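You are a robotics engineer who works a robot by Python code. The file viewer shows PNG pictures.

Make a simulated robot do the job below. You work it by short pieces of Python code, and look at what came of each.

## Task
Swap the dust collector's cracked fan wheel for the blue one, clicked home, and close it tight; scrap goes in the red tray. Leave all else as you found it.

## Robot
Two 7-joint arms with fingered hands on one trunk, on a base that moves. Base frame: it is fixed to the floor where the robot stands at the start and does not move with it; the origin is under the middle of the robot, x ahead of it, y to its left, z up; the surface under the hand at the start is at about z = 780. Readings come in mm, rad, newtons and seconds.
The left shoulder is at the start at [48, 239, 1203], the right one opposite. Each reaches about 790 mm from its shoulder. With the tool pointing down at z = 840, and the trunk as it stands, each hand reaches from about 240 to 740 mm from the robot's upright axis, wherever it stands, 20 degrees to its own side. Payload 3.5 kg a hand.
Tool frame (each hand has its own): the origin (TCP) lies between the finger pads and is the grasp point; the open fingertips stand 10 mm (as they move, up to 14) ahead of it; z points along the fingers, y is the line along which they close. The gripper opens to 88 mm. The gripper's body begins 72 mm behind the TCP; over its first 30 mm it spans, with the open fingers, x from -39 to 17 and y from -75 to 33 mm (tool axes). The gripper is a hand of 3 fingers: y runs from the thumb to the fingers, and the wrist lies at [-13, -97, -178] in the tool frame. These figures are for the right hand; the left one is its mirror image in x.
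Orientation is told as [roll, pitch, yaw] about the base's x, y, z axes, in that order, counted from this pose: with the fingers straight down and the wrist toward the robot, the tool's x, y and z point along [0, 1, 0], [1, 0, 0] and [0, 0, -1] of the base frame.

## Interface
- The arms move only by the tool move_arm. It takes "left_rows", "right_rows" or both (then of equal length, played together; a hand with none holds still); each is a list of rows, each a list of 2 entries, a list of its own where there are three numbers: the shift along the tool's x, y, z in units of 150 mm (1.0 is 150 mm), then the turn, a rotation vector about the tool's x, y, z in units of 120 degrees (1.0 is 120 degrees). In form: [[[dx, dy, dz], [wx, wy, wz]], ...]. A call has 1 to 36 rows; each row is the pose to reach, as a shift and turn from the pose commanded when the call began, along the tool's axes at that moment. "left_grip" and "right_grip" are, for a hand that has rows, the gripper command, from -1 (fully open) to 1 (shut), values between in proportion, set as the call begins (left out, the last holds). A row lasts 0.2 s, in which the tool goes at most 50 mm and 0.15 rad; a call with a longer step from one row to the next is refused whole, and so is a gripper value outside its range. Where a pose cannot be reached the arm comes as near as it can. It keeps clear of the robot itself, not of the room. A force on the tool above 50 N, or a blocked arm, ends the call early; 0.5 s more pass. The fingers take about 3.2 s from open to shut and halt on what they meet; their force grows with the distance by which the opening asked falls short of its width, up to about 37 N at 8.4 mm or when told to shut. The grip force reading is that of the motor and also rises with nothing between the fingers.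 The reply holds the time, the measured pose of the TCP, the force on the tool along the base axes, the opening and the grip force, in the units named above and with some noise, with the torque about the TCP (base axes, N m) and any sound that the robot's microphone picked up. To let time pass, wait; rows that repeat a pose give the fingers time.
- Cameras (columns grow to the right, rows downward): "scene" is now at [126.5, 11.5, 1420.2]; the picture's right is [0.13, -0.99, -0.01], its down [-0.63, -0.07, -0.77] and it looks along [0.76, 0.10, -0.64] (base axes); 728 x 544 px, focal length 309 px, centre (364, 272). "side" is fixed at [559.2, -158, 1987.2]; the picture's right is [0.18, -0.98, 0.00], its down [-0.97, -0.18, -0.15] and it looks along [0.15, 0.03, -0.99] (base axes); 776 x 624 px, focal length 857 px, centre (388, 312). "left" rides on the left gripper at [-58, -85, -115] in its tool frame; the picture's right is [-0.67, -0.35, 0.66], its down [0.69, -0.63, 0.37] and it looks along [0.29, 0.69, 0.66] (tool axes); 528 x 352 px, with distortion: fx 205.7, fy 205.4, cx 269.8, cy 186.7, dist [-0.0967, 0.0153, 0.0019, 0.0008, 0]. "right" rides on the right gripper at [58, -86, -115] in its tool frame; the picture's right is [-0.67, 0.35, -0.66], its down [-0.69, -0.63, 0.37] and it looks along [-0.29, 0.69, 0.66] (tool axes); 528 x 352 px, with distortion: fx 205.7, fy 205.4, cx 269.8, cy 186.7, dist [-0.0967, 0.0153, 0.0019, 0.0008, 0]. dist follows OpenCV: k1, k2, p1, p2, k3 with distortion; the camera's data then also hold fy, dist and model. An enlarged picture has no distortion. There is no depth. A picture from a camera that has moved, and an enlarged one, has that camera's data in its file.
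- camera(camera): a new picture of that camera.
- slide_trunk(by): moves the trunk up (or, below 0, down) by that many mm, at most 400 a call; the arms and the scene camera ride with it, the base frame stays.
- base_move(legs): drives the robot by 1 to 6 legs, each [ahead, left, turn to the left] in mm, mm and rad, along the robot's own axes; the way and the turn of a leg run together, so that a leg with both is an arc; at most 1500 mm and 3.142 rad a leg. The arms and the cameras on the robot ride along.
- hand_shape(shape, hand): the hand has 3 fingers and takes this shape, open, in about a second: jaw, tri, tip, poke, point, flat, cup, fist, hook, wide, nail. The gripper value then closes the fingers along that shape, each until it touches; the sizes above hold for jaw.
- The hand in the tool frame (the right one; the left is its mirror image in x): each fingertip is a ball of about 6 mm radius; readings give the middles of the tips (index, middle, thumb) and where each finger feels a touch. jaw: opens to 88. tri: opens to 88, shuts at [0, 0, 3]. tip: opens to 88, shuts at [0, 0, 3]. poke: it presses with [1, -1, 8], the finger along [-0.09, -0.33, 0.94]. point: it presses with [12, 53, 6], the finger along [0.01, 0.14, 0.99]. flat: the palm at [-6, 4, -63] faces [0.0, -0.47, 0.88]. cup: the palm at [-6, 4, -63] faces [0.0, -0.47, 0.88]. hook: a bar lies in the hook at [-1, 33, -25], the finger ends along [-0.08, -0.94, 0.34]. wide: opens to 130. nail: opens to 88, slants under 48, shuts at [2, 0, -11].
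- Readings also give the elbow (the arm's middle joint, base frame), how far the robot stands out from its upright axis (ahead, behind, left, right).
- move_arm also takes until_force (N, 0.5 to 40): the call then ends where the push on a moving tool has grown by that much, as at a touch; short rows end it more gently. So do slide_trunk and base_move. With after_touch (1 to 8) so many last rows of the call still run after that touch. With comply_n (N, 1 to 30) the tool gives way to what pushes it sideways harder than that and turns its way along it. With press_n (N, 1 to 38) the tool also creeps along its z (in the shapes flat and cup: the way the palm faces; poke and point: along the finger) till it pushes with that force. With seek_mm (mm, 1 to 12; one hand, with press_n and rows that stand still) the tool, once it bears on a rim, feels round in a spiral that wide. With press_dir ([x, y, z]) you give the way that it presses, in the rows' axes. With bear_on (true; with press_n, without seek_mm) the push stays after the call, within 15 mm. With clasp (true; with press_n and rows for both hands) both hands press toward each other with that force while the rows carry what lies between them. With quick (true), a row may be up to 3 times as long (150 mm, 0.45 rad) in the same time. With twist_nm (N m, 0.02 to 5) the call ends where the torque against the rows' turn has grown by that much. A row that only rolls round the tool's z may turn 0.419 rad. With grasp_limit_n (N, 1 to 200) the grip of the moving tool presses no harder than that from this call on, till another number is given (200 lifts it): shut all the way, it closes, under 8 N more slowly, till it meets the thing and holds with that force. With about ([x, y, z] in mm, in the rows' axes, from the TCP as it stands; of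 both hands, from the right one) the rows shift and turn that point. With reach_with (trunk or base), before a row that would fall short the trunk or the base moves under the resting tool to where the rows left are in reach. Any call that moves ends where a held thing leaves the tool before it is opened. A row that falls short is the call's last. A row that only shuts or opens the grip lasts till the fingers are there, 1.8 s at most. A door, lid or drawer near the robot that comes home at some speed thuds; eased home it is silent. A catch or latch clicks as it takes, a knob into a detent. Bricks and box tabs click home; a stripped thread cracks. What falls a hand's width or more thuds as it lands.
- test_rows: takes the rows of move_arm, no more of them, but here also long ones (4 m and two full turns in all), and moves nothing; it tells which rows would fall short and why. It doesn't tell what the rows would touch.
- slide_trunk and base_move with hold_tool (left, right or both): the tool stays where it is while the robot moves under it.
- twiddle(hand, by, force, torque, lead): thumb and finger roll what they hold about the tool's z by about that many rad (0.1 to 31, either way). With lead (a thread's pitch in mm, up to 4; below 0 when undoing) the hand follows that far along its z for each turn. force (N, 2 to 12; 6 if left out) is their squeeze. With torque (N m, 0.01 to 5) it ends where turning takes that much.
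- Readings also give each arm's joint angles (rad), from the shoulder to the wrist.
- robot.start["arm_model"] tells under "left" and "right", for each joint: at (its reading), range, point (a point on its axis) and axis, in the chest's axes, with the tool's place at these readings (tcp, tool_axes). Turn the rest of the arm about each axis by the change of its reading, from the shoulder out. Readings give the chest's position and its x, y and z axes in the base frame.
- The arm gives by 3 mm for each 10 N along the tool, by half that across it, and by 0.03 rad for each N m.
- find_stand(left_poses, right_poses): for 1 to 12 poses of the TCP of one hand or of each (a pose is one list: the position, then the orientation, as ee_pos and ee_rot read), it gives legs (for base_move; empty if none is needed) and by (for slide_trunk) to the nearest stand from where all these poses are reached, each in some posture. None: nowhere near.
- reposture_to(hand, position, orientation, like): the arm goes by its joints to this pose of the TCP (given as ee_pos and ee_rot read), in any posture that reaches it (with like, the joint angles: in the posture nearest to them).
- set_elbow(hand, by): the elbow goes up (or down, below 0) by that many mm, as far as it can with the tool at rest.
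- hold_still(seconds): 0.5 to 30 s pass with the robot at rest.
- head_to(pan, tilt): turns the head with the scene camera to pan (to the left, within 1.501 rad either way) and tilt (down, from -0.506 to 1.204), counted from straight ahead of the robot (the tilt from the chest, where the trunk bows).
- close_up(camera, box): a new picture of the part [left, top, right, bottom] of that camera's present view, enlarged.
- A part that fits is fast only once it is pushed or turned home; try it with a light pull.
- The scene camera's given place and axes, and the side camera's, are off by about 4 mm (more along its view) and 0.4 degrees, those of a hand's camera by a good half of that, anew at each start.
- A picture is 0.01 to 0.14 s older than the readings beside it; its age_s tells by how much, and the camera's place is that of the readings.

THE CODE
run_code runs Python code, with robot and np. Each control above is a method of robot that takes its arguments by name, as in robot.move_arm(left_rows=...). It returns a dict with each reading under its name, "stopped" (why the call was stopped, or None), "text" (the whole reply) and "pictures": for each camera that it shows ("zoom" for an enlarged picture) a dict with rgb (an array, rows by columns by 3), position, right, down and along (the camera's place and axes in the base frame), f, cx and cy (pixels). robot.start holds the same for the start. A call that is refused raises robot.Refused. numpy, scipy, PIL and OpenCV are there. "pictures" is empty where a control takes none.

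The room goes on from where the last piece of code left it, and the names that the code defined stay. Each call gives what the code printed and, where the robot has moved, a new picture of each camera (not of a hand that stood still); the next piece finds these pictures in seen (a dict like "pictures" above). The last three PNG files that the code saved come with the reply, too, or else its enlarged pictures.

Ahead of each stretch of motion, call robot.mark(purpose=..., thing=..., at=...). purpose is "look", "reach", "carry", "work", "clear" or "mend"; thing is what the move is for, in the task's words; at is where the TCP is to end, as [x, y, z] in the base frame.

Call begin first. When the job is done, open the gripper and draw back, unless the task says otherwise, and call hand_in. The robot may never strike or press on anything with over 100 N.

Request:
begin()

```text
The code runs in /workdir/runs/start0.
time: 0.0
left_ee_pos: [493.5, 231.8, 1021.2]
left_ee_rot: [0.0, 0.002, 0.001]
left_contact_force: [0.5, -0.1, -0.6]
left_wrist_torque: [-0.02, -0.01, -0.02]
left_finger_gap: 87.9
left_gripper_force: 0.1
left_shape: jaw
left_fingertips: [[-4.7, 49.1, 2.5], [8.8, 50.5, 3.7], [-0.4, -50.1, 0.7]]
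left_joint angles: [0.695, -0.047, 0.279, 2.086, 0.986, -2.644, 0.956]
left_elbow: [232.9, 206.7, 963.9]
right_ee_pos: [450.6, -236.4, 1020.1]
right_ee_rot: [-0.001, 0.001, -0.001]
right_contact_force: [-0.8, 0.1, 0.1]
right_wrist_torque: [0.02, -0.01, 0.0]
right_finger_gap: 87.7
right_gripper_force: 0.1
right_shape: jaw
right_fingertips: [[5.1, 49.9, 1.8], [-9.5, 48.9, 2.8], [-0.2, -50.5, 0.7]]
right_joint angles: [0.67, -0.22, 0.384, 2.258, 0.983, -2.819, 0.892]
right_elbow: [215.7, -160.9, 961.7]
trunk travel left (down, up): [-277.0, 177.0]
robot x, y, heading: [1.9, -1.7, -0.0]
stands out: [558.0, 230.0, 307.0, 313.0]
chest position: [-1.7, -0.4, 1201.2]
chest axes: [[0.9962, 0.0, -0.0869], [0.0, 1.0, -0.0001], [0.0869, 0.0001, 0.9962]]
head pan, tilt: [0.127, 0.607]
at 0 s; pictures: scene, right, left, side
```

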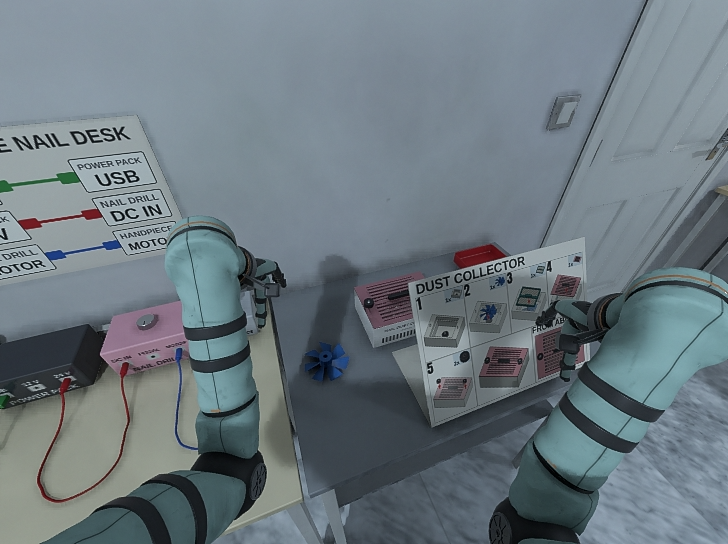

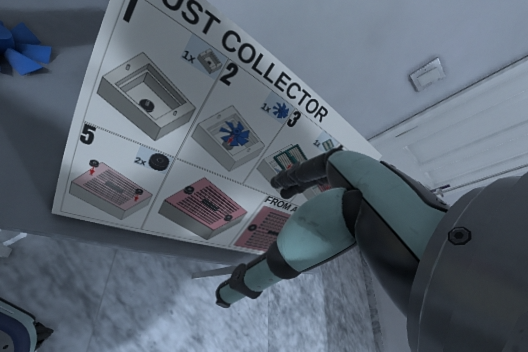

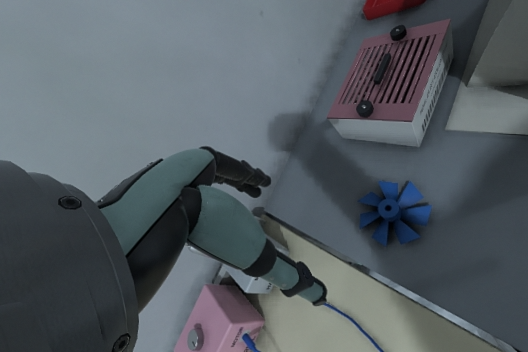

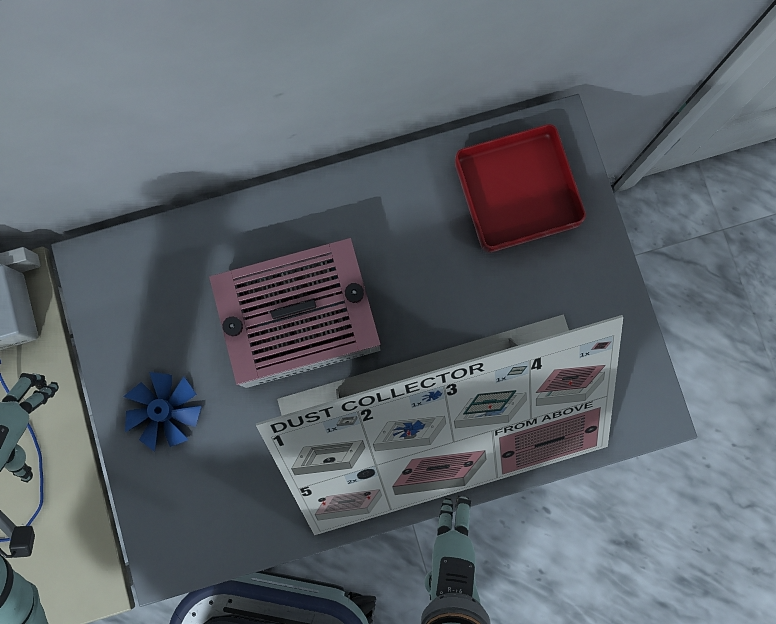

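```python
from PIL import Image
import json
def save(p,name):
    Image.fromarray(p['rgb'].astype(np.uint8)).save(name)
print(robot.start.keys())
for k,p in robot.start['pictures'].items():
    print(k,{a:(np.round(b,4).tolist() if a!='rgb' and not isinstance(b,str) else (b.shape if a=='rgb' else b)) for a,b in p.items()})
r=robot.close_up(camera='side',box=[250,305,630,545]); save(r['pictures']['zoom'],'a.png'); print(r['text'], r['pictures']['zoom']['rgb'].shape)
r=robot.close_up(camera='scene',box=[400,230,600,430]); save(r['pictures']['zoom'],'b.png')
r=robot.close_up(camera='side',box=[195,225,395,395]); save(r['pictures']['zoom'],'c.png')
```

```text
dict_keys(['stopped', 'text', 'time', 'left_ee_pos', 'left_ee_rot', 'left_contact_force', 'left_wrist_torque', 'left_finger_gap', 'left_gripper_force', 'left_shape', 'left_fingertips', 'left_joint angles', 'left_elbow', 'right_ee_pos', 'right_ee_rot', 'right_contact_force', 'right_wrist_torque', 'right_finger_gap', 'right_gripper_force', 'right_shape', 'right_fingertips', 'right_joint angles', 'right_elbow', 'trunk travel left (down, up)', 'robot x, y, heading', 'stands out', 'chest position', 'chest axes', 'head pan, tilt', 'pictures', 'arm_model'])
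scene {'position': [126.5, 11.5, 1420.2], 'right': [0.1267, -0.9919, -0.0109], 'down': [-0.6349, -0.0726, -0.7692], 'along': [0.7622, 0.1044, -0.6389], 'f': 308.6, 'cx': 364.0, 'cy': 272.0, 'age_s': 0.044, 'rgb': (544, 728, 3)}
right {'position': [366.6, -177.4, 1135.4], 'right': [0.3493, -0.6689, 0.6562], 'down': [-0.6289, -0.6865, -0.365], 'along': [0.6946, -0.2851, -0.6605], 'f': 205.7, 'cx': 269.8, 'cy': 186.7, 'fy': 205.4, 'dist': [-0.0967, 0.0153, 0.0019, 0.0008, 0.0], 'model': 'radial', 'age_s': 0.053, 'rgb': (352, 528, 3)}
left {'position': [409.6, 172.0, 1133.9], 'right': [-0.3489, -0.6694, -0.6558], 'down': [-0.6291, 0.686, -0.3656], 'along': [0.6946, 0.2851, -0.6605], 'f': 205.7, 'cx': 269.8, 'cy': 186.7, 'fy': 205.4, 'dist': [-0.0967, 0.0153, 0.0019, 0.0008, 0.0], 'model': 'radial', 'age_s': 0.047, 'rgb': (352, 528, 3)}
side {'position': [559.2, -158.0, 1987.2], 'right': [0.1849, -0.9828, 0.0], 'down': [-0.9718, -0.1829, -0.1486], 'along': [0.1461, 0.0275, -0.9889], 'f': 857.2, 'cx': 388.0, 'cy': 312.0, 'age_s': 0.067, 'rgb': (624, 776, 3)}
2.04 times; it has an f, cx and cy of its own (624, 776, 3)
at 0 s; pictures: a.png, b.png, c.png
```

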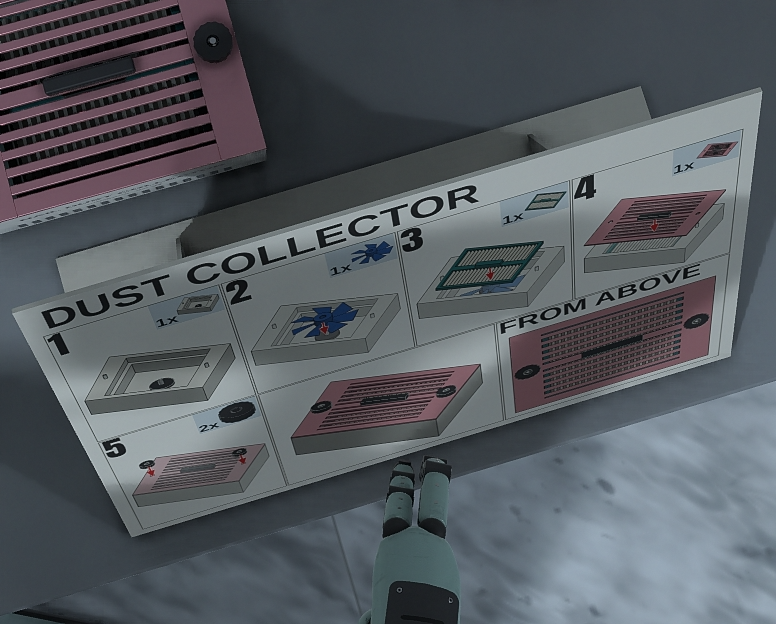

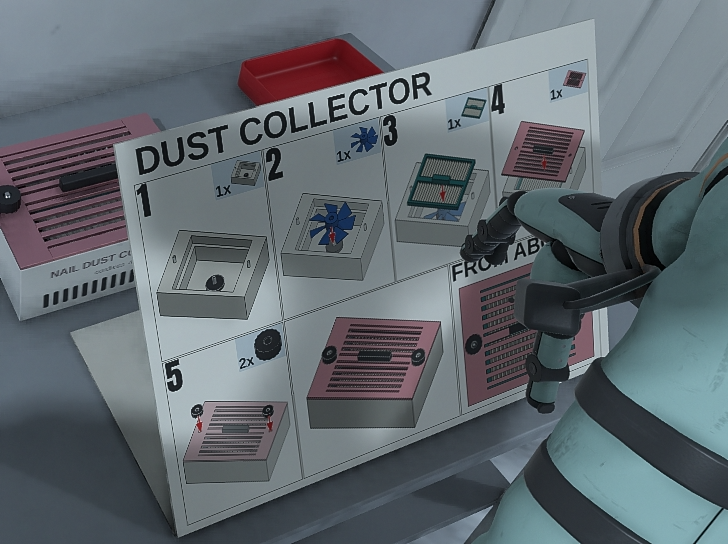

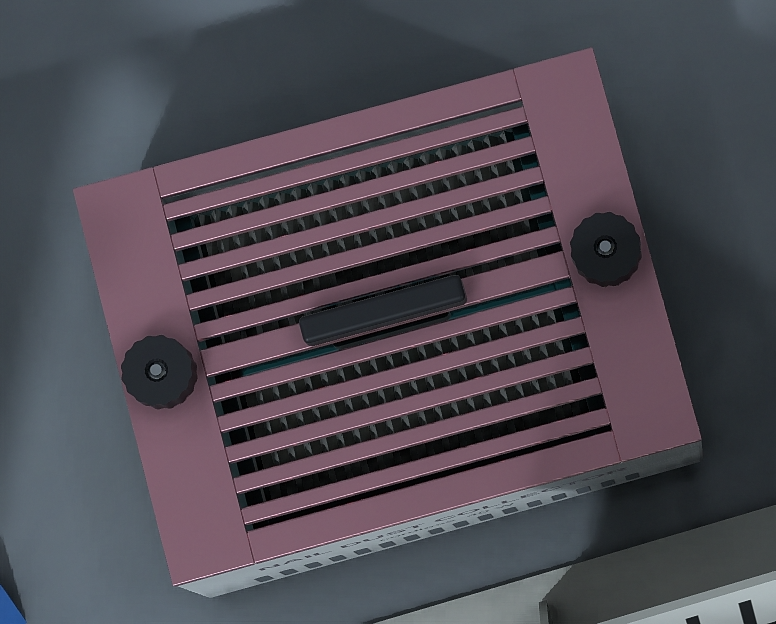

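```python
def zoom(cam,box,name=None):
    r=robot.close_up(camera=cam,box=box); p=r['pictures']['zoom']
    if name: save(p,name)
    return p
zoom('right',[85,30,265,180],'a.png')
zoom('scene',[462,275,552,345],'b.png')
zoom('side',[440,335,620,445],'c.png')
```

```text
at 0 s; pictures: a.png, b.png, c.png
```

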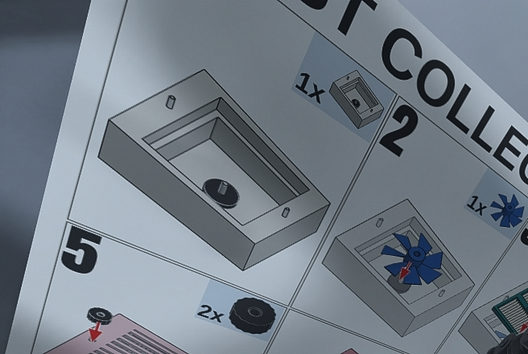

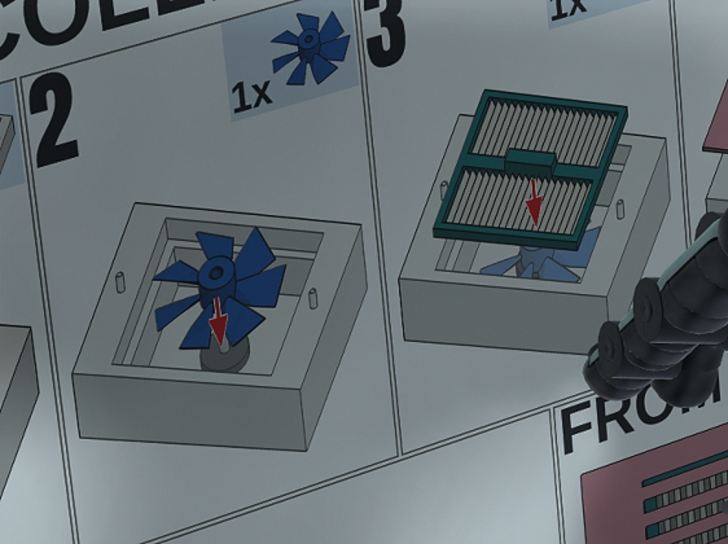

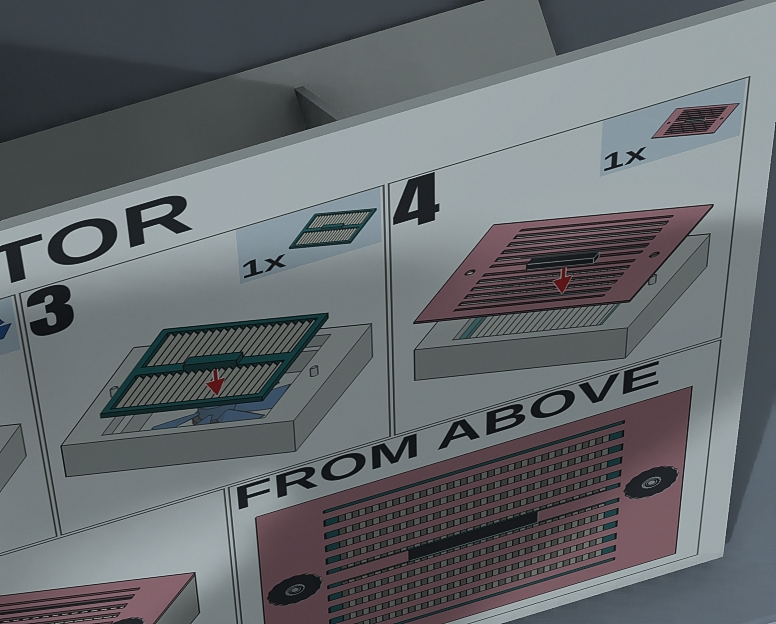

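```python
zl=zoom('left',[310,10,470,155],'a.png')
zs=zoom('scene',[345,262,445,352],'b.png')
zw=zoom('left',[345,165,445,255],'c.png')
```

```text
at 0 s; pictures: a.png, b.png, c.png
```

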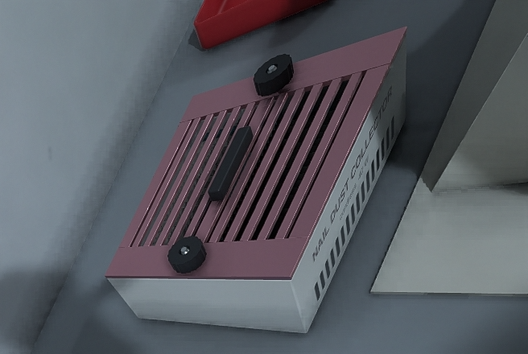

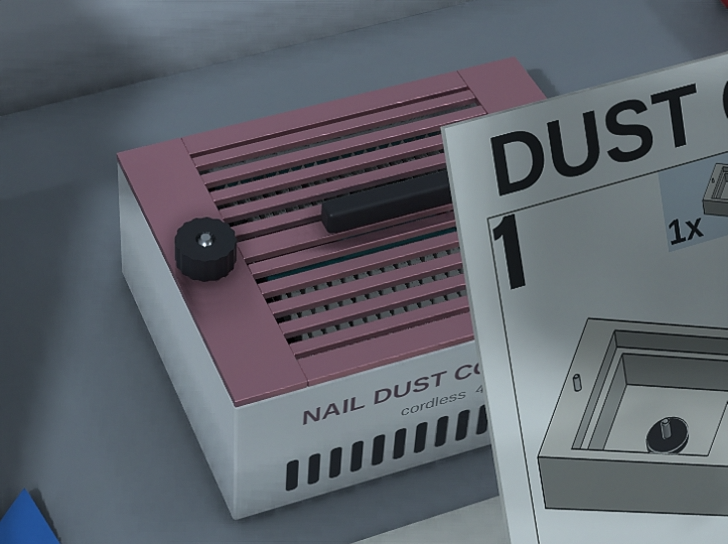

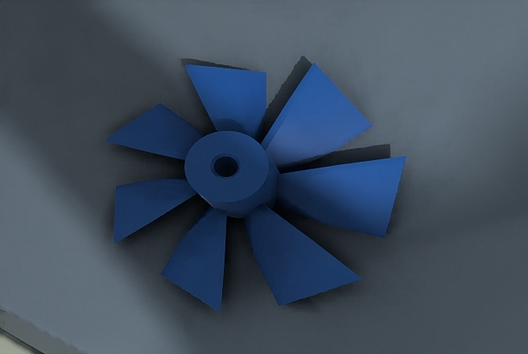

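```python
import cv2
from scipy.spatial.transform import Rotation as Rot
np.set_printoptions(precision=2,suppress=True,linewidth=150)
def ray(p,u,v):
    f=p['f']; fy=p.get('fy',f)
    if p.get('dist') is not None and np.any(np.array(p.get('dist'))!=0):
        K=np.array([[f,0,p['cx']],[0,fy,p['cy']],[0,0,1.]])
        x,y=cv2.undistortPoints(np.array([[[u,v]]],float),K,np.array(p['dist'],float))[0,0]
    else:
        x=(u-p['cx'])/f; y=(v-p['cy'])/fy
    d=np.array(p['along'])+x*np.array(p['right'])+y*np.array(p['down'])
    return np.array(p['position'],float),d/np.linalg.norm(d)
def atz(p,u,v,z):
    o,d=ray(p,u,v); return o+d*(z-o[2])/d[2]
def tri(*obs):
    A=np.zeros((3,3));b=np.zeros(3);rs=[]
    for p,u,v in obs:
        o,d=ray(p,u,v);M=np.eye(3)-np.outer(d,d);A+=M;b+=M@o;rs.append((o,M))
    X=np.linalg.solve(A,b)
    return X,[round(float(np.linalg.norm(M@(X-o))),1) for o,M in rs]
def proj(p,X):
    d=np.array(X,float)-np.array(p['position'])
    z=d@np.array(p['along']);x=d@np.array(p['right'])/z;y=d@np.array(p['down'])/z
    if p.get('dist') is not None:
        k1,k2,p1,p2,k3=p['dist'];r2=x*x+y*y;s=1+k1*r2+k2*r2*r2
        x,y=x*s+2*p1*x*y+p2*(r2+2*x*x),y*s+p1*(r2+2*y*y)+2*p2*x*y
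    return np.array([p['cx']+p['f']*x,p['cy']+p.get('fy',p['f'])*y])
zt=zoom('side',[195,225,395,395])
print({k:v for k,v in zl.items() if k!='rgb'})
pts={'studL':[(zt,156,370),(zl,185,250),(zs,205,238)],
'studR':[(zt,605,246),(zl,271.5,68)],
'nearL':[(zt,174,585),(zl,291,279),(zs,234,404)],
'farL':[(zt,74,189),(zl,106,276),(zs,117,153)],
'farR':[(zt,593,48),(zl,192,96),(zs,516,57)],
'nearR':[(zt,701,439),(zl,407,27)],
'nearLbot':[(zt,206,598),(zl,306,333),(zs,236,520)]}
for k,o in pts.items():
    print(k,*tri(*o))
    if len(o)==3: print('    ',tri(o[0],o[1])[0],tri(o[0],o[2])[0],tri(o[1],o[2])[0])
zw2=zoom('side',[110,360,220,460],'a.png')
zw3=zoom('scene',[295,335,360,390],'b.png')
ztr=zoom('side',[430,100,630,270],'c.png')
```

```text
{'position': array([ 409.6,  172. , 1133.9]), 'right': array([-0.35, -0.67, -0.66]), 'down': array([-0.63,  0.69, -0.37]), 'along': array([ 0.69,  0.29, -0.66]), 'f': 414.3, 'cx': -11.8, 'cy': 418.4, 'age_s': 0.047}
studL [667.35  72.54 868.62] [1.3, 4.0, 3.8]
     [667.79  71.2  864.32] [668.34  73.16 871.16] [657.79  74.12 877.97]
studR [741.63 -78.9  866.36] [1.7, 1.7]
nearL [593.25  52.93 854.4 ] [1.8, 4.1, 3.6]
     [593.51  51.43 849.18] [594.92  53.4  856.1 ] [585.34  55.21 864.25]
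farL [728.86 118.98 854.91] [1.0, 4.1, 4.2]
     [729.5  117.88 850.56] [729.18 119.48 858.33] [717.09 119.3  865.35]
farR [815.9  -57.53 856.58] [1.0, 2.9, 3.3]
     [816.2  -59.06 853.94] [816.1  -56.91 858.89] [810.28 -55.21 860.7 ]
nearR [ 680.21 -125.64  852.99] [1.9, 1.9]
nearLbot [593.17  52.64 782.22] [1.3, 3.3, 2.5]
     [593.33  51.87 777.3 ] [594.48  52.79 783.88] [587.42  54.05 790.52]
at 0 s; pictures: a.png, b.png, c.png
```

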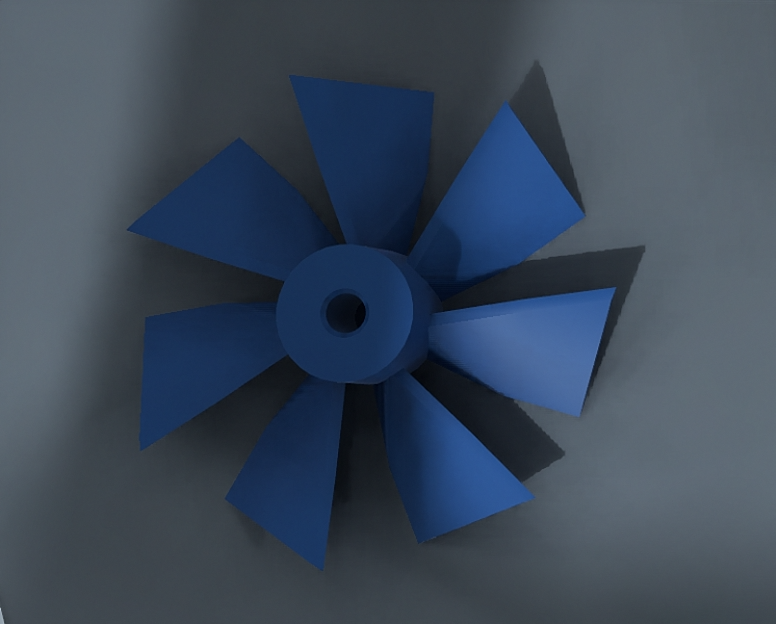

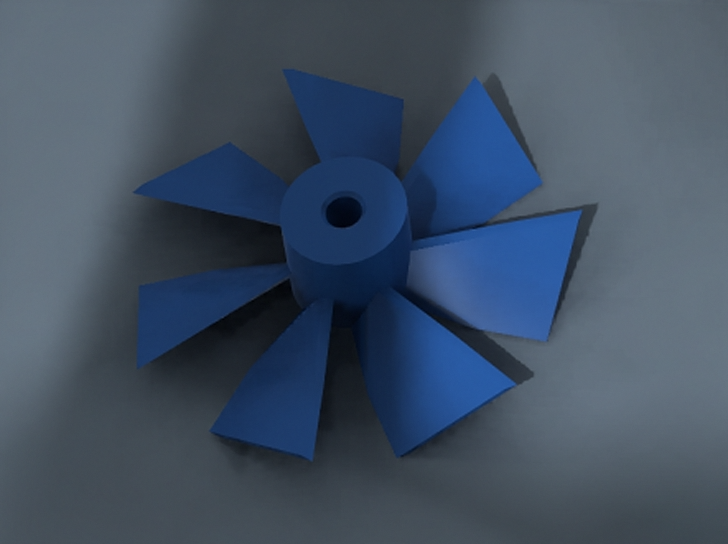

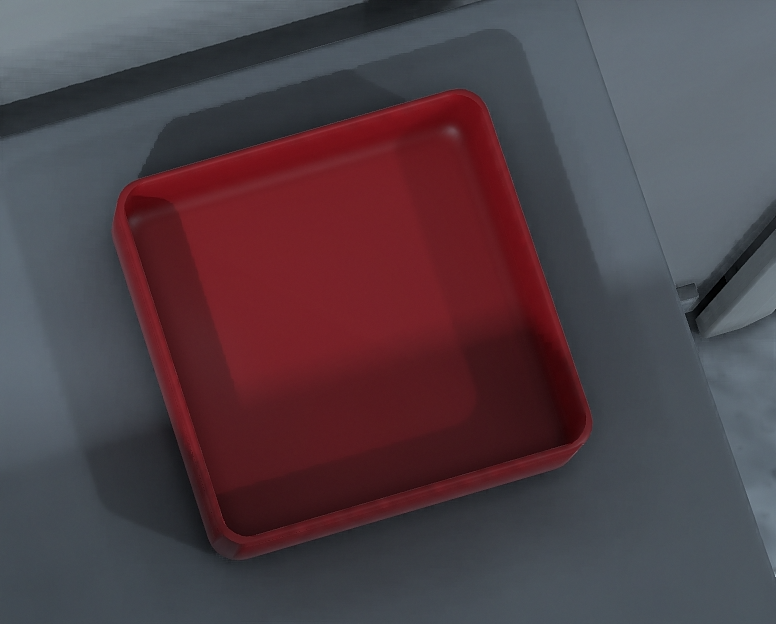

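```python
P0=robot.start['pictures']; S=P0['side']; C=P0['scene']; L0=P0['left']; R0=P0['right']
print('hub',tri((zw2,345,313),(zw3,343,209),(zw,225,165.5)))
print(tri((zw2,345,313),(zw,225,165.5)),tri((zw2,345,313),(zw3,343,209)))
h=tri((zw2,345,313),(zw3,343,209),(zw,225,165.5))[0]
print('hub dia',np.linalg.norm(atz(zw2,277,313,h[2])-atz(zw2,413,313,h[2])),'hole',np.linalg.norm(atz(zw2,326,313,h[2])-atz(zw2,365,313,h[2])))
for o in [((zw2,615,288),(zw3,582,210),(zw,406,156)),((zw2,581,416),(zw3,547,341),(zw,386,236)),((zw2,507,101),(zw3,476,77),(zw,313,63)),((zw2,585,214),(zw3,541,183),(zw,372,126))]:
    print('blade',tri(o[0],o[1]))
for n,(u,v) in dict(tFL=(50,243),tFR=(580,94),tNR=(696,437),tNL=(135,607)).items(): print(n,atz(S,u,v,780))
print('card TL',tri((S,257,424),(C,408,283)))
print('card TR',tri((S,623,316),(C,584,237)))
print('card BL',tri((S,315,534),(C,432,427)))
print('card BR',atz(S,609,447,782))
print('card foot',atz(S,277,398,782),atz(S,564,315,782))
for u,v in [(122,187),(475,88),(596,440),(228,545)]: print('tray',atz(ztr,u,v,815))
print(tri((S,457,151),(C,453,254)),tri((S,553,125),(C,492,244)))
print('nut dia',np.linalg.norm(atz(zt,121,371,866)-atz(zt,192,371,866)))
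for u,v in [(300,315),(459,274),(465,300),(306,343)]: print('handle',atz(zt,u,v,866))
print(json.dumps(robot.start['arm_model'],default=lambda a:np.array(a).tolist()))
```

```text
hub (array([540.25, 160.74, 804.99]), [2.0, 2.9, 3.4])
(array([540.94, 160.7 , 796.26]), [1.3, 1.3]) (array([541.91, 161.07, 805.79]), [1.8, 1.8])
hub dia 29.882420569988206 hole 8.56922354580543
blade (array([558.29, 107.01, 791.35]), [1.6, 1.6])
blade (array([529.05, 111.01, 779.64]), [1.7, 1.7])
blade (array([594.42, 139.98, 791.08]), [1.8, 1.8])
blade (array([573.22, 120.13, 779.2 ]), [1.8, 1.8])
tFL [746.31 373.04 780.  ]
tFR [1110.89 -343.46  780.  ]
tNR [ 643.81 -578.85  780.  ]
tNL [277.25 137.55 780.  ]
card TL (array([ 551.  ,  -12.51, 1045.43]), [1.8, 1.8])
card TR (array([ 742.74, -386.98, 1046.98]), [1.9, 1.9])
card BL (array([417.52, -82.46, 784.87]), [0.9, 0.9])
card BR [ 607.68 -461.22  782.  ]
card foot [588.81   5.78 782.  ] [ 779.26 -371.08  782.  ]
tray [ 978.43 -179.77  815.  ]
tray [1043.39 -307.97  815.  ]
tray [ 912.7 -375.6  815. ]
tray [ 846.11 -244.02  815.  ]
(array([ 982.13, -174.79,  807.65]), [4.6, 4.6]) (array([1040.79, -305.18,  818.58]), [1.7, 1.7])
nut dia 25.521638936618665
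handle [697.77  25.57 866.  ]
handle [723.05 -27.8  866.  ]
handle [714.13 -31.8  866.  ]
handle [688.19  21.35 866.  ]
{"left": {"at": [0.69447, -0.04747, 0.27943, 2.08584, 0.98681, -2.6447, 0.95696], "range": [[-1.15192, 2.96706], [-0.40143, 2.56563], [-2.56563, 2.56563], [0.03491, 2.51327], [-2.86234, 2.86234], [-2.86234, 2.86234], [-3.00197, 3.00197]], "point": [[36.8, 172.9, 1.0], [49.6, 238.9, 5.5], [104.1, 228.8, -65.8], [254.4, 207.8, -215.0], [317.2, 218.2, -143.2], [394.2, 243.7, 33.4], [431.1, 243.7, -7.4]], "axis": [[0.0008, -0.9553, -0.2956], [0.7669, -0.1892, 0.6133], [-0.6037, 0.1117, 0.7894], [0.0022, -0.9899, 0.1418], [-0.3964, -0.131, -0.9087], [-0.8605, -0.499, -0.1031], [-0.6699, -0.0005, 0.7424]], "slides": [false, false, false, false, false, false, false], "tcp": [506.4, 231.1, -135.1], "tool_axes": [[-0.0003, 1.0, 0.0004], [0.9961, 0.0002, 0.0882], [0.0882, 0.0005, -0.9961]]}, "right": {"at": [0.66986, -0.21939, 0.3838, 2.25776, 0.9821, -2.81801, 0.89256], "range": [[-1.15192, 2.96706], [-0.40143, 2.56563], [-2.56563, 2.56563], [0.03491, 2.51327], [-2.86234, 2.86234], [-2.86234, 2.86234], [-3.00197, 3.00197]], "point": [[36.8, -173.2, 1.0], [49.2, -239.3, 5.1], [98.1, -214.6, -66.7], [236.4, -162.3, -219.7], [292.0, -188.4, -146.0], [351.7, -249.6, 28.6], [388.6, -249.6, -12.2]], "axis": [[-0.0007, -0.9554, 0.2954], [-0.7824, -0.1834, -0.5952], [0.5411, 0.2732, -0.7954], [-0.0069, -0.9443, -0.329], [0.3071, -0.3151, 0.898], [0.8357, -0.5433, 0.0805], [0.6701, 0.0001, -0.7423]], "slides": [false, false, false, false, false, false, false], "tcp": [463.9, -236.9, -140.0], "tool_axes": [[0.0, 1.0, 0.0001], [0.9961, 0.0, 0.0885], [0.0885, 0.0001, -0.9961]]}}
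at 0 s; pictures: none, as the robot has not moved
```

```python
zb=zoom('side',[100,500,400,624],'a.png')
zb2=zoom('scene',[230,380,560,544],'b.png')
zb3=zoom('right',[0,170,280,352],'c.png')
TH=np.radians(26.9); EA=np.array([np.cos(TH),np.sin(TH),0]); EL=np.array([-np.sin(TH),np.cos(TH),0]); EZ=np.array([0,0,1.])
def T(X): X=np.array(X,float); return np.array([X@EA,X@EL,X[2]])
def B(a,l,z): return a*EA+l*EL+z*EZ
print(robot.find_stand(left_poses=[[741.6,-78.9,865,0,0,-1.1],[667,72,865,0,0,-1.1],[541,160,800,0,0,-1.0]]))
```

```text
{'stopped': None, 'text': 'legs: [[75.0, -75.0, 0.0], [0.0, 0.0, -0.262]]\nby: -200.0', 'legs': [[75.0, -75.0, 0.0], [0.0, 0.0, -0.262]], 'by': -200.0, 'pictures': {}}
at 0 s; pictures: scene, side, a.png, b.png, c.png
```

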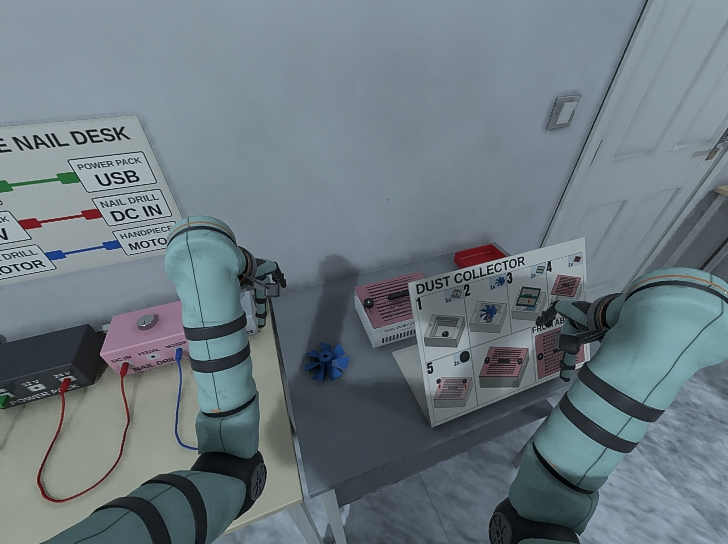

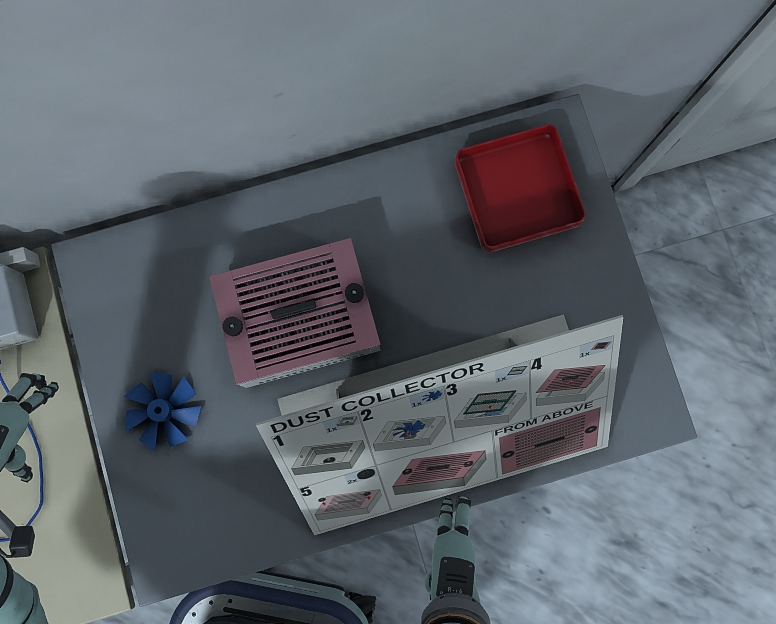

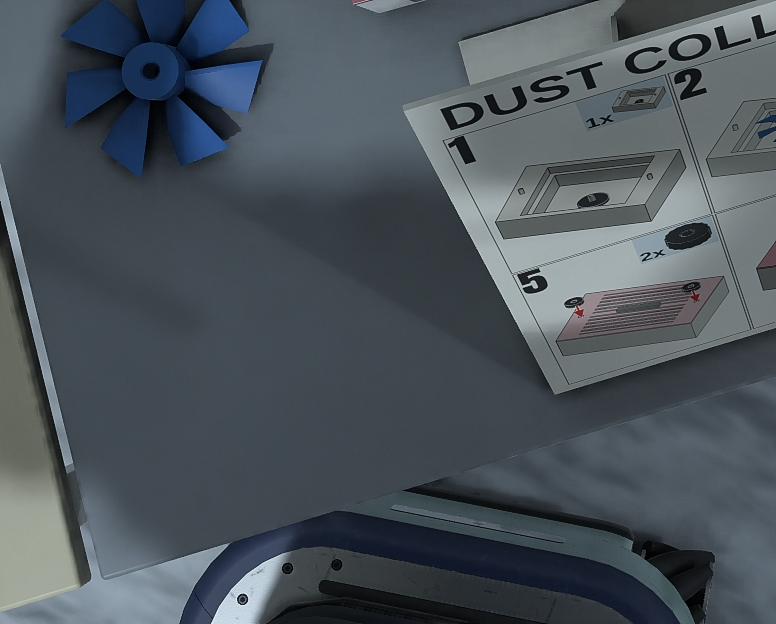

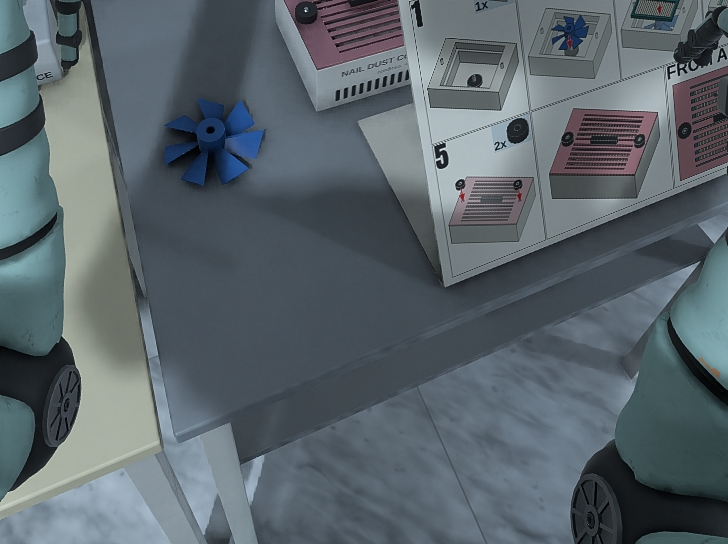

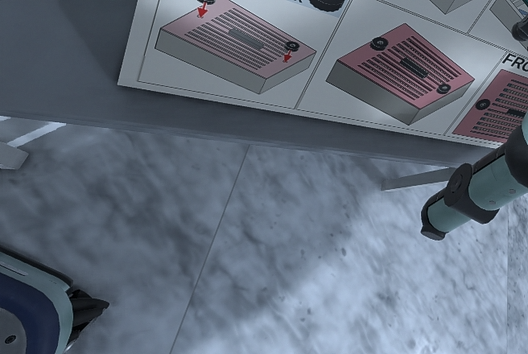

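```python
def ata(p,u,v,a):
    o,d=ray(p,u,v); return o+d*(a-o@EA)/(d@EA)
print('apron',T(ata(zb2,243,462,335)),T(ata(zb2,700,262,335)))
print('legR foot',T(atz(zb2,628,372,0)),T(atz(zb3,383,186,0)))
print('legL foot',T(atz(zb3,20,165,0)),T(atz(zb3,28,153,0)))
print('leg L top',T(ata(zb2,203,437,330)),T(ata(zb2,229,425,330)),'nb',T(ata(zb2,130,467,330)),T(ata(zb2,158,455,330)))
print('wheel tip',tri((zb,712,553),(zb3,108,303)))
print('corner',tri((zb,634,541),(zb3,72,287)))
for z in (150,250):
  for uv in [(330,512),(260,520),(215,555),(183,620),(410,490),(634,541),(690,615)]: print(z,uv,atz(zb,*uv,z))
print('rib',tri((zl,432,191),(zt,545,622)))
print(T(atz(zl,432,191,784)),T(atz(zl,372,292,784)))
```

```text
apron [335.   -54.06 527.03] [ 335.   -666.36  540.39]
legR foot [ 352.87 -766.94    0.  ] [ 348.56 -769.67    0.  ]
legL foot [337.7  -50.43   0.  ] [359.95 -50.     0.  ]
leg L top [330.   -23.55 673.1 ] [330.   -48.51 676.35] nb [330.    43.2  673.79] [330.    17.85 674.81]
wheel tip (array([ 206.85, -192.49,  -51.76]), [2.0, 2.0])
corner (array([ 218.06, -125.11,   30.32]), [1.1, 1.1])
150 (330, 512) [216.57 115.44 150.  ]
150 (260, 520) [200.18 169.15 150.  ]
150 (215, 555) [167.21 198.59 150.  ]
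150 (183, 620) [113.95 212.65 150.  ]
150 (410, 490) [245.07  56.05 150.  ]
150 (634, 541) [ 239.6  -127.93  150.  ]
150 (690, 615) [ 192.19 -182.58  150.  ]
250 (330, 512) [235.22 100.56 250.  ]
250 (260, 520) [219.72 151.34 250.  ]
250 (215, 555) [188.55 179.18 250.  ]
250 (183, 620) [138.19 192.47 250.  ]
250 (410, 490) [262.17  44.4  250.  ]
250 (634, 541) [ 256.99 -129.57  250.  ]
250 (690, 615) [ 212.16 -181.24  250.  ]
rib (array([611.1 , -75.61, 779.39]), [2.0, 2.0])
[ 511.82 -339.71  784.  ] [ 520.58 -255.91  784.  ]
at 0 s; pictures: none, as the robot has not moved
```

```python
from scipy.optimize import least_squares
AM=robot.start['arm_model']['left']; Q0=np.array(AM['at']); QP=np.array(AM['point']); QA=np.array(AM['axis']); QA/=np.linalg.norm(QA,axis=1)[:,None]; QR=np.array(AM['range'])
def rod(a,t):
    K=np.array([[0,-a[2],a[1]],[a[2],0,-a[0]],[-a[1],a[0],0]]); return np.eye(3)+np.sin(t)*K+(1-np.cos(t))*K@K
def fk(q):
    R=np.eye(3);t=np.zeros(3);pts=[];axs=[]
    for i in range(7):
        pts.append(R@QP[i]+t);axs.append(R@QA[i])
        Ri=rod(QA[i],q[i]-Q0[i]); t=R@(QP[i]-Ri@QP[i])+t; R=R@Ri
    return R@np.array(AM['tcp'])+t, R@np.array(AM['tool_axes']).T, np.array(pts), np.array(axs)
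RD=np.array([[0,1,0],[1,0,0],[0,0,-1.]]).T
def Rof(rpy): return Rot.from_euler('xyz',rpy).as_matrix()@RD
def rpyof(R): return Rot.from_matrix(R@RD.T).as_euler('xyz')
def RY(deg): return Rof([0,0,TH+np.radians(deg)])   # yaw counted from the table normal
def chest(a,l,phi,dz):
    h=TH-np.radians(phi); Rz=rod(EZ,h)
    return B(a,l,1201.2+dz), Rz@np.array(robot.start['chest axes']).T
def swivel(pts):
    s,e,w=pts[1],pts[3],pts[5]; n=(w-s)/np.linalg.norm(w-s); d=-EZ+n*n[2]; d/=np.linalg.norm(d); o=np.cross(n,d)
    return np.arctan2((e-s)@o,(e-s)@d)
def ik(ch,p,R,sw,q0=None):
    pc=ch[1].T@(p-ch[0]); Rc=ch[1].T@R
    def f(q):
        t,Rq,pts,_=fk(q)
        return np.r_[(t-pc)/100,Rot.from_matrix(Rq@Rc.T).as_rotvec()*2,0.3*(swivel(pts)-sw)]
    s=least_squares(f,np.clip(Q0 if q0 is None else q0,QR[:,0]+1e-3,QR[:,1]-1e-3),bounds=(QR[:,0],QR[:,1]),max_nfev=40)
    return s.x,np.linalg.norm(s.fun[:6])*100,s.fun[6]/0.3
C0=np.array([335,-260,785.]);CU=np.array([151,0,261.]);CLn=np.linalg.norm(CU);CU/=CLn
def dcard(X):
    x=T(X)-C0; u=np.clip(x@CU,0,CLn); l=np.clip(x[1],-423,0); return np.linalg.norm(x-u*CU-np.array([0,l,0]))
def clear(ch,q):
    t,R,pts,_=fk(q); W=lambda x:ch[0]+ch[1]@x
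    s,e,w=W(pts[1]),W(pts[3]),W(pts[5]); out=[]
    out.append(min(dcard(s+(e-s)*k) for k in np.linspace(0,1,12))-55)
    out.append(min(dcard(e+(w-e)*k) for k in np.linspace(0,1,16))-48)
    hb=W(t+R@np.array([11,-21,-85])); out.append(min(dcard(w+(hb-w)*k) for k in np.linspace(0,1,6))-50)
    out.append(dcard(W(t+R@np.array([-58,-85,-115])))-30)
    return np.round(out)
print(swivel(fk(Q0)[2]))
poses={'nutR':(627,-405,866,-80),'grille180':(627,-321,862,-180),'wheel':(627,-321,815,-80),'blue':(555,-101,800,-80),'near':(400,-120,790,-90),'far':(728,-105,790,-90)}
for st in [(70,50,90,80),(70,0,90,120),(60,-20,70,100)]:
    ch=chest(*st); print(st,'shoulder',T(ch[0]+ch[1]@QP[1]))
    for n,(a,l,z,y) in poses.items():
        for sw in (0,0.5,1.0):
            q,e,es=ik(ch,B(a,l,z),RY(y),sw)
            print('  ',n,sw,q,round(e,1),round(es,2),clear(ch,q),T(ch[0]+ch[1]@fk(q)[2][3]).round())
```

```text
-0.14271216685747276
(70, 50, 90, 80) shoulder [ 308.9     0.11 1282.34]
   nutR 0 [ 0.36  0.36  0.8   1.3   0.82 -1.43 -0.19] 0.0 0.0 [112.  21.  87.  62.] [ 428.  -97. 1021.]
   nutR 0.5 [ 0.2   0.61  0.42  1.29  1.02 -1.22  0.03] 0.0 -0.0 [152.  51.  87.  62.] [ 488.  -54. 1043.]
   nutR 1.0 [ 0.13  0.89  0.04  1.29  1.17 -0.96  0.21] 0.0 -0.0 [181.  71.  87.  62.] [ 543.  -35. 1092.]
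   grille180 0 [ 0.64  0.76  0.81  0.45  1.38 -2.39 -1.52] 0.0 -0.0 [ 75.  65. 140. 206.] [ 512. -159. 1124.]
   grille180 0.5 [ 0.58  0.85  0.35  0.44  1.8  -2.25 -1.53] 0.0 -0.0 [ 91.  78. 140. 206.] [ 525. -147. 1130.]
   grille180 1.0 [ 0.57  0.95 -0.14  0.44  2.2  -2.08 -1.59] 0.0 -0.0 [106.  91. 140. 206.] [ 536. -141. 1142.]
   wheel 0 [ 0.19  0.24  0.92  1.42  0.9  -1.39 -0.37] 0.0 0.0 [170.  79. 101.  89.] [401. -41. 995.]
   wheel 0.5 [-0.01  0.48  0.53  1.41  1.04 -1.15 -0.14] 0.0 -0.0 [219.  95. 101.  89.] [ 462.   14. 1017.]
   wheel 1.0 [-0.12  0.78  0.17  1.4   1.14 -0.86  0.07] 0.0 -0.0 [243. 101. 101.  89.] [ 525.   36. 1067.]
   blue 0 [-0.05 -0.23  1.37  1.91  1.21 -1.71 -0.7 ] 0.0 0.0 [290. 222. 183. 211.] [268.  48. 981.]
   blue 0.5 [-0.45 -0.04  0.86  1.9   1.24 -1.31 -0.53] 0.0 -0.0 [342. 224. 183. 211.] [ 312.  154. 1009.]
   blue 1.0 [-0.69  0.28  0.5   1.89  1.19 -0.9  -0.34] 0.0 -0.0 [355. 224. 183. 211.] [ 388.  217. 1064.]
   near 0 [-0.58 -0.4   0.57  2.13  1.   -1.24 -0.7 ] 0.7 0.1 [355. 189. 112. 201.] [ 199.  156. 1034.]
   near 0.5 [-0.74 -0.08  0.28  2.12  0.88 -0.97 -0.43] 0.0 -0.0 [358. 190. 112. 201.] [ 276.  215. 1051.]
   near 1.0 [-0.79  0.34 -0.    2.12  0.58 -0.7   0.09] 0.0 -0.0 [359. 190. 112. 201.] [ 389.  238. 1085.]
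   far 0 [ 0.04  0.42  1.46  1.09  1.27 -1.75 -0.99] 0.0 0.0 [224. 229. 302. 302.] [ 459.   19. 1015.]
   far 0.5 [-0.19  0.5   1.06  1.09  1.54 -1.46 -0.94] 0.0 -0.0 [277. 274. 302. 302.] [ 475.   80. 1034.]
   far 1.0 [-0.38  0.67  0.67  1.08  1.83 -1.14 -0.97] 0.0 -0.0 [308. 297. 302. 302.] [ 506.  120. 1074.]
(70, 0, 90, 120) shoulder [ 308.9   -49.89 1322.34]
   nutR 0 [ 0.25  0.29  0.87  1.35  0.86 -1.37 -0.32] 0.0 0.0 [106.  10.  87.  62.] [ 412. -112. 1043.]
   nutR 0.5 [ 0.07  0.53  0.48  1.34  1.02 -1.15 -0.09] 0.0 -0.0 [143.  44.  87.  62.] [ 473.  -63. 1065.]
   nutR 1.0 [-0.02  0.82  0.11  1.34  1.14 -0.87  0.12] 0.0 -0.0 [176.  68.  87.  62.] [ 532.  -44. 1114.]
   grille180 0 [ 0.48  0.66  0.91  0.61  1.4  -2.44 -1.54] 0.0 0.0 [ 62.  53. 140. 206.] [ 501. -173. 1123.]
   grille180 0.5 [ 0.39  0.78  0.47  0.61  1.78 -2.26 -1.55] 0.0 -0.0 [ 88.  76. 140. 206.] [ 521. -152. 1132.]
   grille180 1.0 [ 0.35  0.92  0.01  0.6   2.13 -2.03 -1.63] 0.0 -0.0 [113.  97. 140. 206.] [ 541. -142. 1151.]
   wheel 0 [ 0.12  0.18  1.    1.39  0.94 -1.32 -0.55] 0.0 0.0 [155.  66. 101.  89.] [ 385.  -65. 1027.]
   wheel 0.5 [-0.1   0.4   0.59  1.38  1.08 -1.06 -0.33] 0.0 -0.0 [201.  87. 101.  89.] [ 442.   -7. 1048.]
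   wheel 1.0 [-0.22  0.68  0.22  1.37  1.16 -0.76 -0.12] 0.0 -0.0 [227.  97. 101.  89.] [ 505.   18. 1094.]
   blue 0 [ 0.   -0.24  1.59  1.76  1.26 -1.73 -0.95] 0.0 0.0 [250. 206. 183. 211.] [ 267.  -12. 1021.]
   blue 0.5 [-0.41 -0.13  1.02  1.75  1.33 -1.32 -0.81] 0.0 0.0 [318. 224. 183. 211.] [ 289.   95. 1046.]
   blue 1.0 [-0.69  0.14  0.59  1.74  1.36 -0.89 -0.7 ] 0.0 -0.0 [341. 224. 183. 211.] [ 351.  168. 1094.]
   near 0 [-0.65 -0.4   0.61  1.98  1.12 -1.12 -0.94] 3.5 0.38 [348. 185. 109. 198.] [ 197.  122. 1084.]
   near 0.5 [-0.7  -0.34  0.53  1.98  1.13 -1.04 -0.92] 0.0 -0.0 [349. 190. 112. 201.] [ 210.  139. 1090.]
   near 1.0 [-0.85  0.06  0.16  1.97  0.94 -0.65 -0.58] 0.0 -0.0 [353. 190. 112. 201.] [ 307.  197. 1119.]
   far 0 [-0.    0.46  1.57  0.88  1.25 -1.67 -1.22] 0.0 0.0 [191. 197. 302. 302.] [ 470.  -15. 1063.]
   far 0.5 [-0.2   0.51  1.14  0.87  1.58 -1.43 -1.18] 0.0 -0.0 [238. 240. 302. 302.] [ 478.   33. 1077.]
   far 1.0 [-0.36  0.63  0.72  0.86  1.92 -1.17 -1.23] 0.0 -0.0 [270. 268. 302. 302.] [ 500.   66. 1106.]
(60, -20, 70, 100) shoulder [ 301.56   14.83 1302.34]
   nutR 0 [ 0.52  0.26  0.5   1.15  0.78 -1.32 -0.29] 0.0 -0.0 [115.  18.  87.  62.] [ 425.  -99. 1051.]
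   nutR 0.5 [ 0.45  0.51  0.08  1.14  1.   -1.14 -0.08] 0.0 -0.0 [145.  46.  87.  62.] [ 477.  -61. 1067.]
   nutR 1.0 [ 0.49  0.77 -0.36  1.14  1.19 -0.89  0.09] 0.0 -0.0 [173.  66.  87.  62.] [ 526.  -45. 1108.]
   grille180 0 [ 0.97  0.55  1.07  0.2   0.59 -2.1  -1.84] 11.5 0.0 [108.  85. 130. 195.] [ 512. -161. 1173.]
   grille180 0.5 [ 0.92  0.63  0.07  0.2   1.59 -2.04 -1.78] 11.5 0.0 [108.  85. 130. 195.] [ 512. -161. 1173.]
   grille180 1.0 [ 0.93  0.68 -0.48  0.2   2.09 -1.97 -1.79] 11.5 -0.0 [108.  85. 130. 195.] [ 512. -161. 1173.]
   wheel 0 [ 0.32  0.21  0.6   1.26  0.86 -1.29 -0.46] 0.0 -0.0 [170.  75. 101.  89.] [ 400.  -44. 1021.]
   wheel 0.5 [ 0.22  0.47  0.19  1.26  1.04 -1.08 -0.25] 0.0 -0.0 [211.  91. 101.  89.] [ 454.    4. 1040.]
   wheel 1.0 [ 0.22  0.76 -0.22  1.26  1.17 -0.81 -0.05] 0.0 -0.0 [234.  98. 101.  89.] [ 510.   26. 1082.]
   blue 0 [-0.1  -0.13  0.97  1.8   1.16 -1.62 -0.75] 0.0 0.0 [302. 223. 183. 211.] [271.  58. 999.]
   blue 0.5 [-0.36  0.16  0.55  1.79  1.22 -1.25 -0.57] 0.0 -0.0 [359. 224. 183. 211.] [ 315.  154. 1024.]
   blue 1.0 [-0.49  0.51  0.22  1.78  1.21 -0.86 -0.39] 0.0 -0.0 [373. 224. 183. 211.] [ 387.  212. 1074.]
   near 0 [-0.51 -0.27  0.41  2.03  1.01 -1.3  -0.8 ] 0.0 -0.0 [377. 190. 112. 201.] [ 180.  130. 1038.]
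   near 0.5 [-0.61  0.13  0.08  2.02  0.92 -0.98 -0.49] 0.0 -0.0 [382. 190. 112. 201.] [ 265.  208. 1055.]
   near 1.0 [-0.59  0.55 -0.2   2.02  0.67 -0.69 -0.02] 0.0 -0.0 [381. 190. 112. 201.] [ 372.  235. 1088.]
   far 0 [ 0.23  0.47  1.11  0.91  1.22 -1.63 -1.1 ] 0.0 0.0 [227. 230. 302. 302.] [ 466.   21. 1046.]
   far 0.5 [ 0.07  0.6   0.69  0.91  1.54 -1.39 -1.05] 0.0 -0.0 [274. 267. 302. 302.] [ 480.   70. 1061.]
   far 1.0 [-0.03  0.79  0.27  0.9   1.87 -1.12 -1.09] 0.0 -0.0 [303. 288. 302. 302.] [ 506.  102. 1091.]
at 0 s; pictures: none, as the robot has not moved
```

```python
robot.mark(purpose='reach',thing="dust collector's left thumb nut",at=[667,72,864])
r=robot.slide_trunk(by=80); print(r['text'])
h1=-0.80; h2=TH-np.pi/2
d=B(68,50,0)[:2]; dh=h2-h1
# arc leg: displacement = Rz(h1) * V(dh) * way
V=np.array([[np.sin(dh),-(1-np.cos(dh))],[1-np.cos(dh),np.sin(dh)]])/dh
way=np.linalg.solve(rod(EZ,h1)[:2,:2]@V,d); print(way)
if r['left_ee_pos'][2]>1085:
    r=robot.base_move(legs=[[0,0,h1],[float(way[0]),float(way[1]),float(dh)]]); print(r['text'])
    r=robot.head_to(pan=1.15,tilt=0.8); print(r['text'])
```

```text
time: 1.5
left_ee_pos: [493.2, 231.3, 1099.7]
left_ee_rot: [0.002, 0.007, 0.0]
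left_contact_force: [0.2, 0.0, 0.5]
left_wrist_torque: [-0.03, 0.03, 0.01]
left_finger_gap: 87.9
left_gripper_force: 0.0
left_shape: jaw
left_fingertips: [[-4.7, 49.1, 2.5], [8.8, 50.5, 3.7], [-0.4, -50.1, 0.7]]
left_joint angles: [0.614, 0.246, 0.054, 2.0, 1.178, -2.498, 1.182]
left_elbow: [220.8, 292.2, 1056.8]
right_ee_pos: [451.6, -238.8, 1099.6]
right_ee_rot: [-0.003, 0.0, -0.004]
right_contact_force: [-0.5, 0.9, -0.2]
right_wrist_torque: [0.0, 0.01, -0.03]
right_finger_gap: 87.5
right_gripper_force: 0.1
right_shape: jaw
right_fingertips: [[5.1, 49.9, 1.8], [-9.5, 48.9, 2.8], [-0.2, -50.5, 0.7]]
right_joint angles: [0.522, 0.325, 0.021, 2.173, 1.375, -2.635, 1.388]
right_elbow: [196.2, -321.3, 1046.6]
trunk travel left (down, up): [-357.0, 97.0]
robot x, y, heading: [1.9, -1.7, -0.0]
stands out: [558.0, 230.0, 350.0, 381.0]
chest position: [-20.2, -0.6, 1283.3]
chest axes: [[0.9996, 0.0001, -0.0282], [-0.0001, 1.0, 0.0001], [0.0282, -0.0001, 0.9996]]
head pan, tilt: [0.127, 0.607]
[-39.38  75.02]
time: 5.6
left_ee_pos: [467.8, -258.1, 1100.0]
left_ee_rot: [0.002, 0.002, -1.097]
left_contact_force: [-0.1, 0.7, -0.4]
left_wrist_torque: [0.0, 0.02, 0.03]
left_finger_gap: 87.9
left_gripper_force: 0.1
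left_shape: jaw
left_fingertips: [[-4.7, 49.1, 2.5], [8.8, 50.5, 3.7], [-0.4, -50.1, 0.7]]
left_joint angles: [0.616, 0.244, 0.056, 2.002, 1.182, -2.503, 1.185]
left_elbow: [393.9, 12.6, 1061.0]
right_ee_pos: [31.7, -435.3, 1098.8]
right_ee_rot: [0.001, -0.002, -1.099]
right_contact_force: [1.0, -0.5, 0.5]
right_wrist_torque: [0.0, 0.02, 0.01]
right_finger_gap: 87.5
right_gripper_force: 0.0
right_shape: jaw
right_fingertips: [[5.1, 49.9, 1.8], [-9.5, 48.9, 2.8], [-0.2, -50.5, 0.7]]
right_joint angles: [0.522, 0.325, 0.023, 2.176, 1.381, -2.641, 1.391]
right_elbow: [-160.7, -246.5, 1046.0]
trunk travel left (down, up): [-357.0, 97.0]
robot x, y, heading: [37.2, 74.2, -1.092]
stands out: [558.0, 248.0, 350.0, 380.0]
chest position: [28.2, 91.6, 1283.9]
chest axes: [[0.4566, -0.8892, -0.0285], [0.8896, 0.4568, -0.0004], [0.0134, -0.0251, 0.9996]]
head pan, tilt: [0.127, 0.607]
time: 7.3
left_ee_pos: [467.4, -258.6, 1100.1]
left_ee_rot: [0.002, 0.002, -1.097]
left_contact_force: [0.5, 0.0, -0.1]
left_wrist_torque: [-0.02, 0.03, -0.03]
left_finger_gap: 87.9
left_gripper_force: 0.0
left_shape: jaw
left_fingertips: [[-4.7, 49.1, 2.5], [8.8, 50.5, 3.7], [-0.4, -50.1, 0.7]]
left_joint angles: [0.616, 0.244, 0.056, 2.002, 1.182, -2.505, 1.185]
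left_elbow: [393.9, 12.6, 1061.0]
right_ee_pos: [31.2, -435.8, 1098.6]
right_ee_rot: [0.001, -0.002, -1.099]
right_contact_force: [-0.2, -0.8, -0.5]
right_wrist_torque: [0.01, 0.0, 0.0]
right_finger_gap: 87.5
right_gripper_force: 0.1
right_shape: jaw
right_fingertips: [[5.1, 49.9, 1.8], [-9.5, 48.9, 2.8], [-0.2, -50.5, 0.7]]
right_joint angles: [0.522, 0.325, 0.023, 2.178, 1.382, -2.641, 1.391]
right_elbow: [-160.7, -246.5, 1046.0]
trunk travel left (down, up): [-357.0, 97.0]
robot x, y, heading: [37.2, 74.2, -1.092]
stands out: [558.0, 248.0, 349.0, 381.0]
chest position: [26.7, 91.6, 1283.9]
chest axes: [[0.4566, -0.8892, -0.0287], [0.8896, 0.4568, 0.0001], [0.0131, -0.0256, 0.9996]]
head pan, tilt: [1.148, 0.799]
at 7 s; pictures: scene, right, left, side
```

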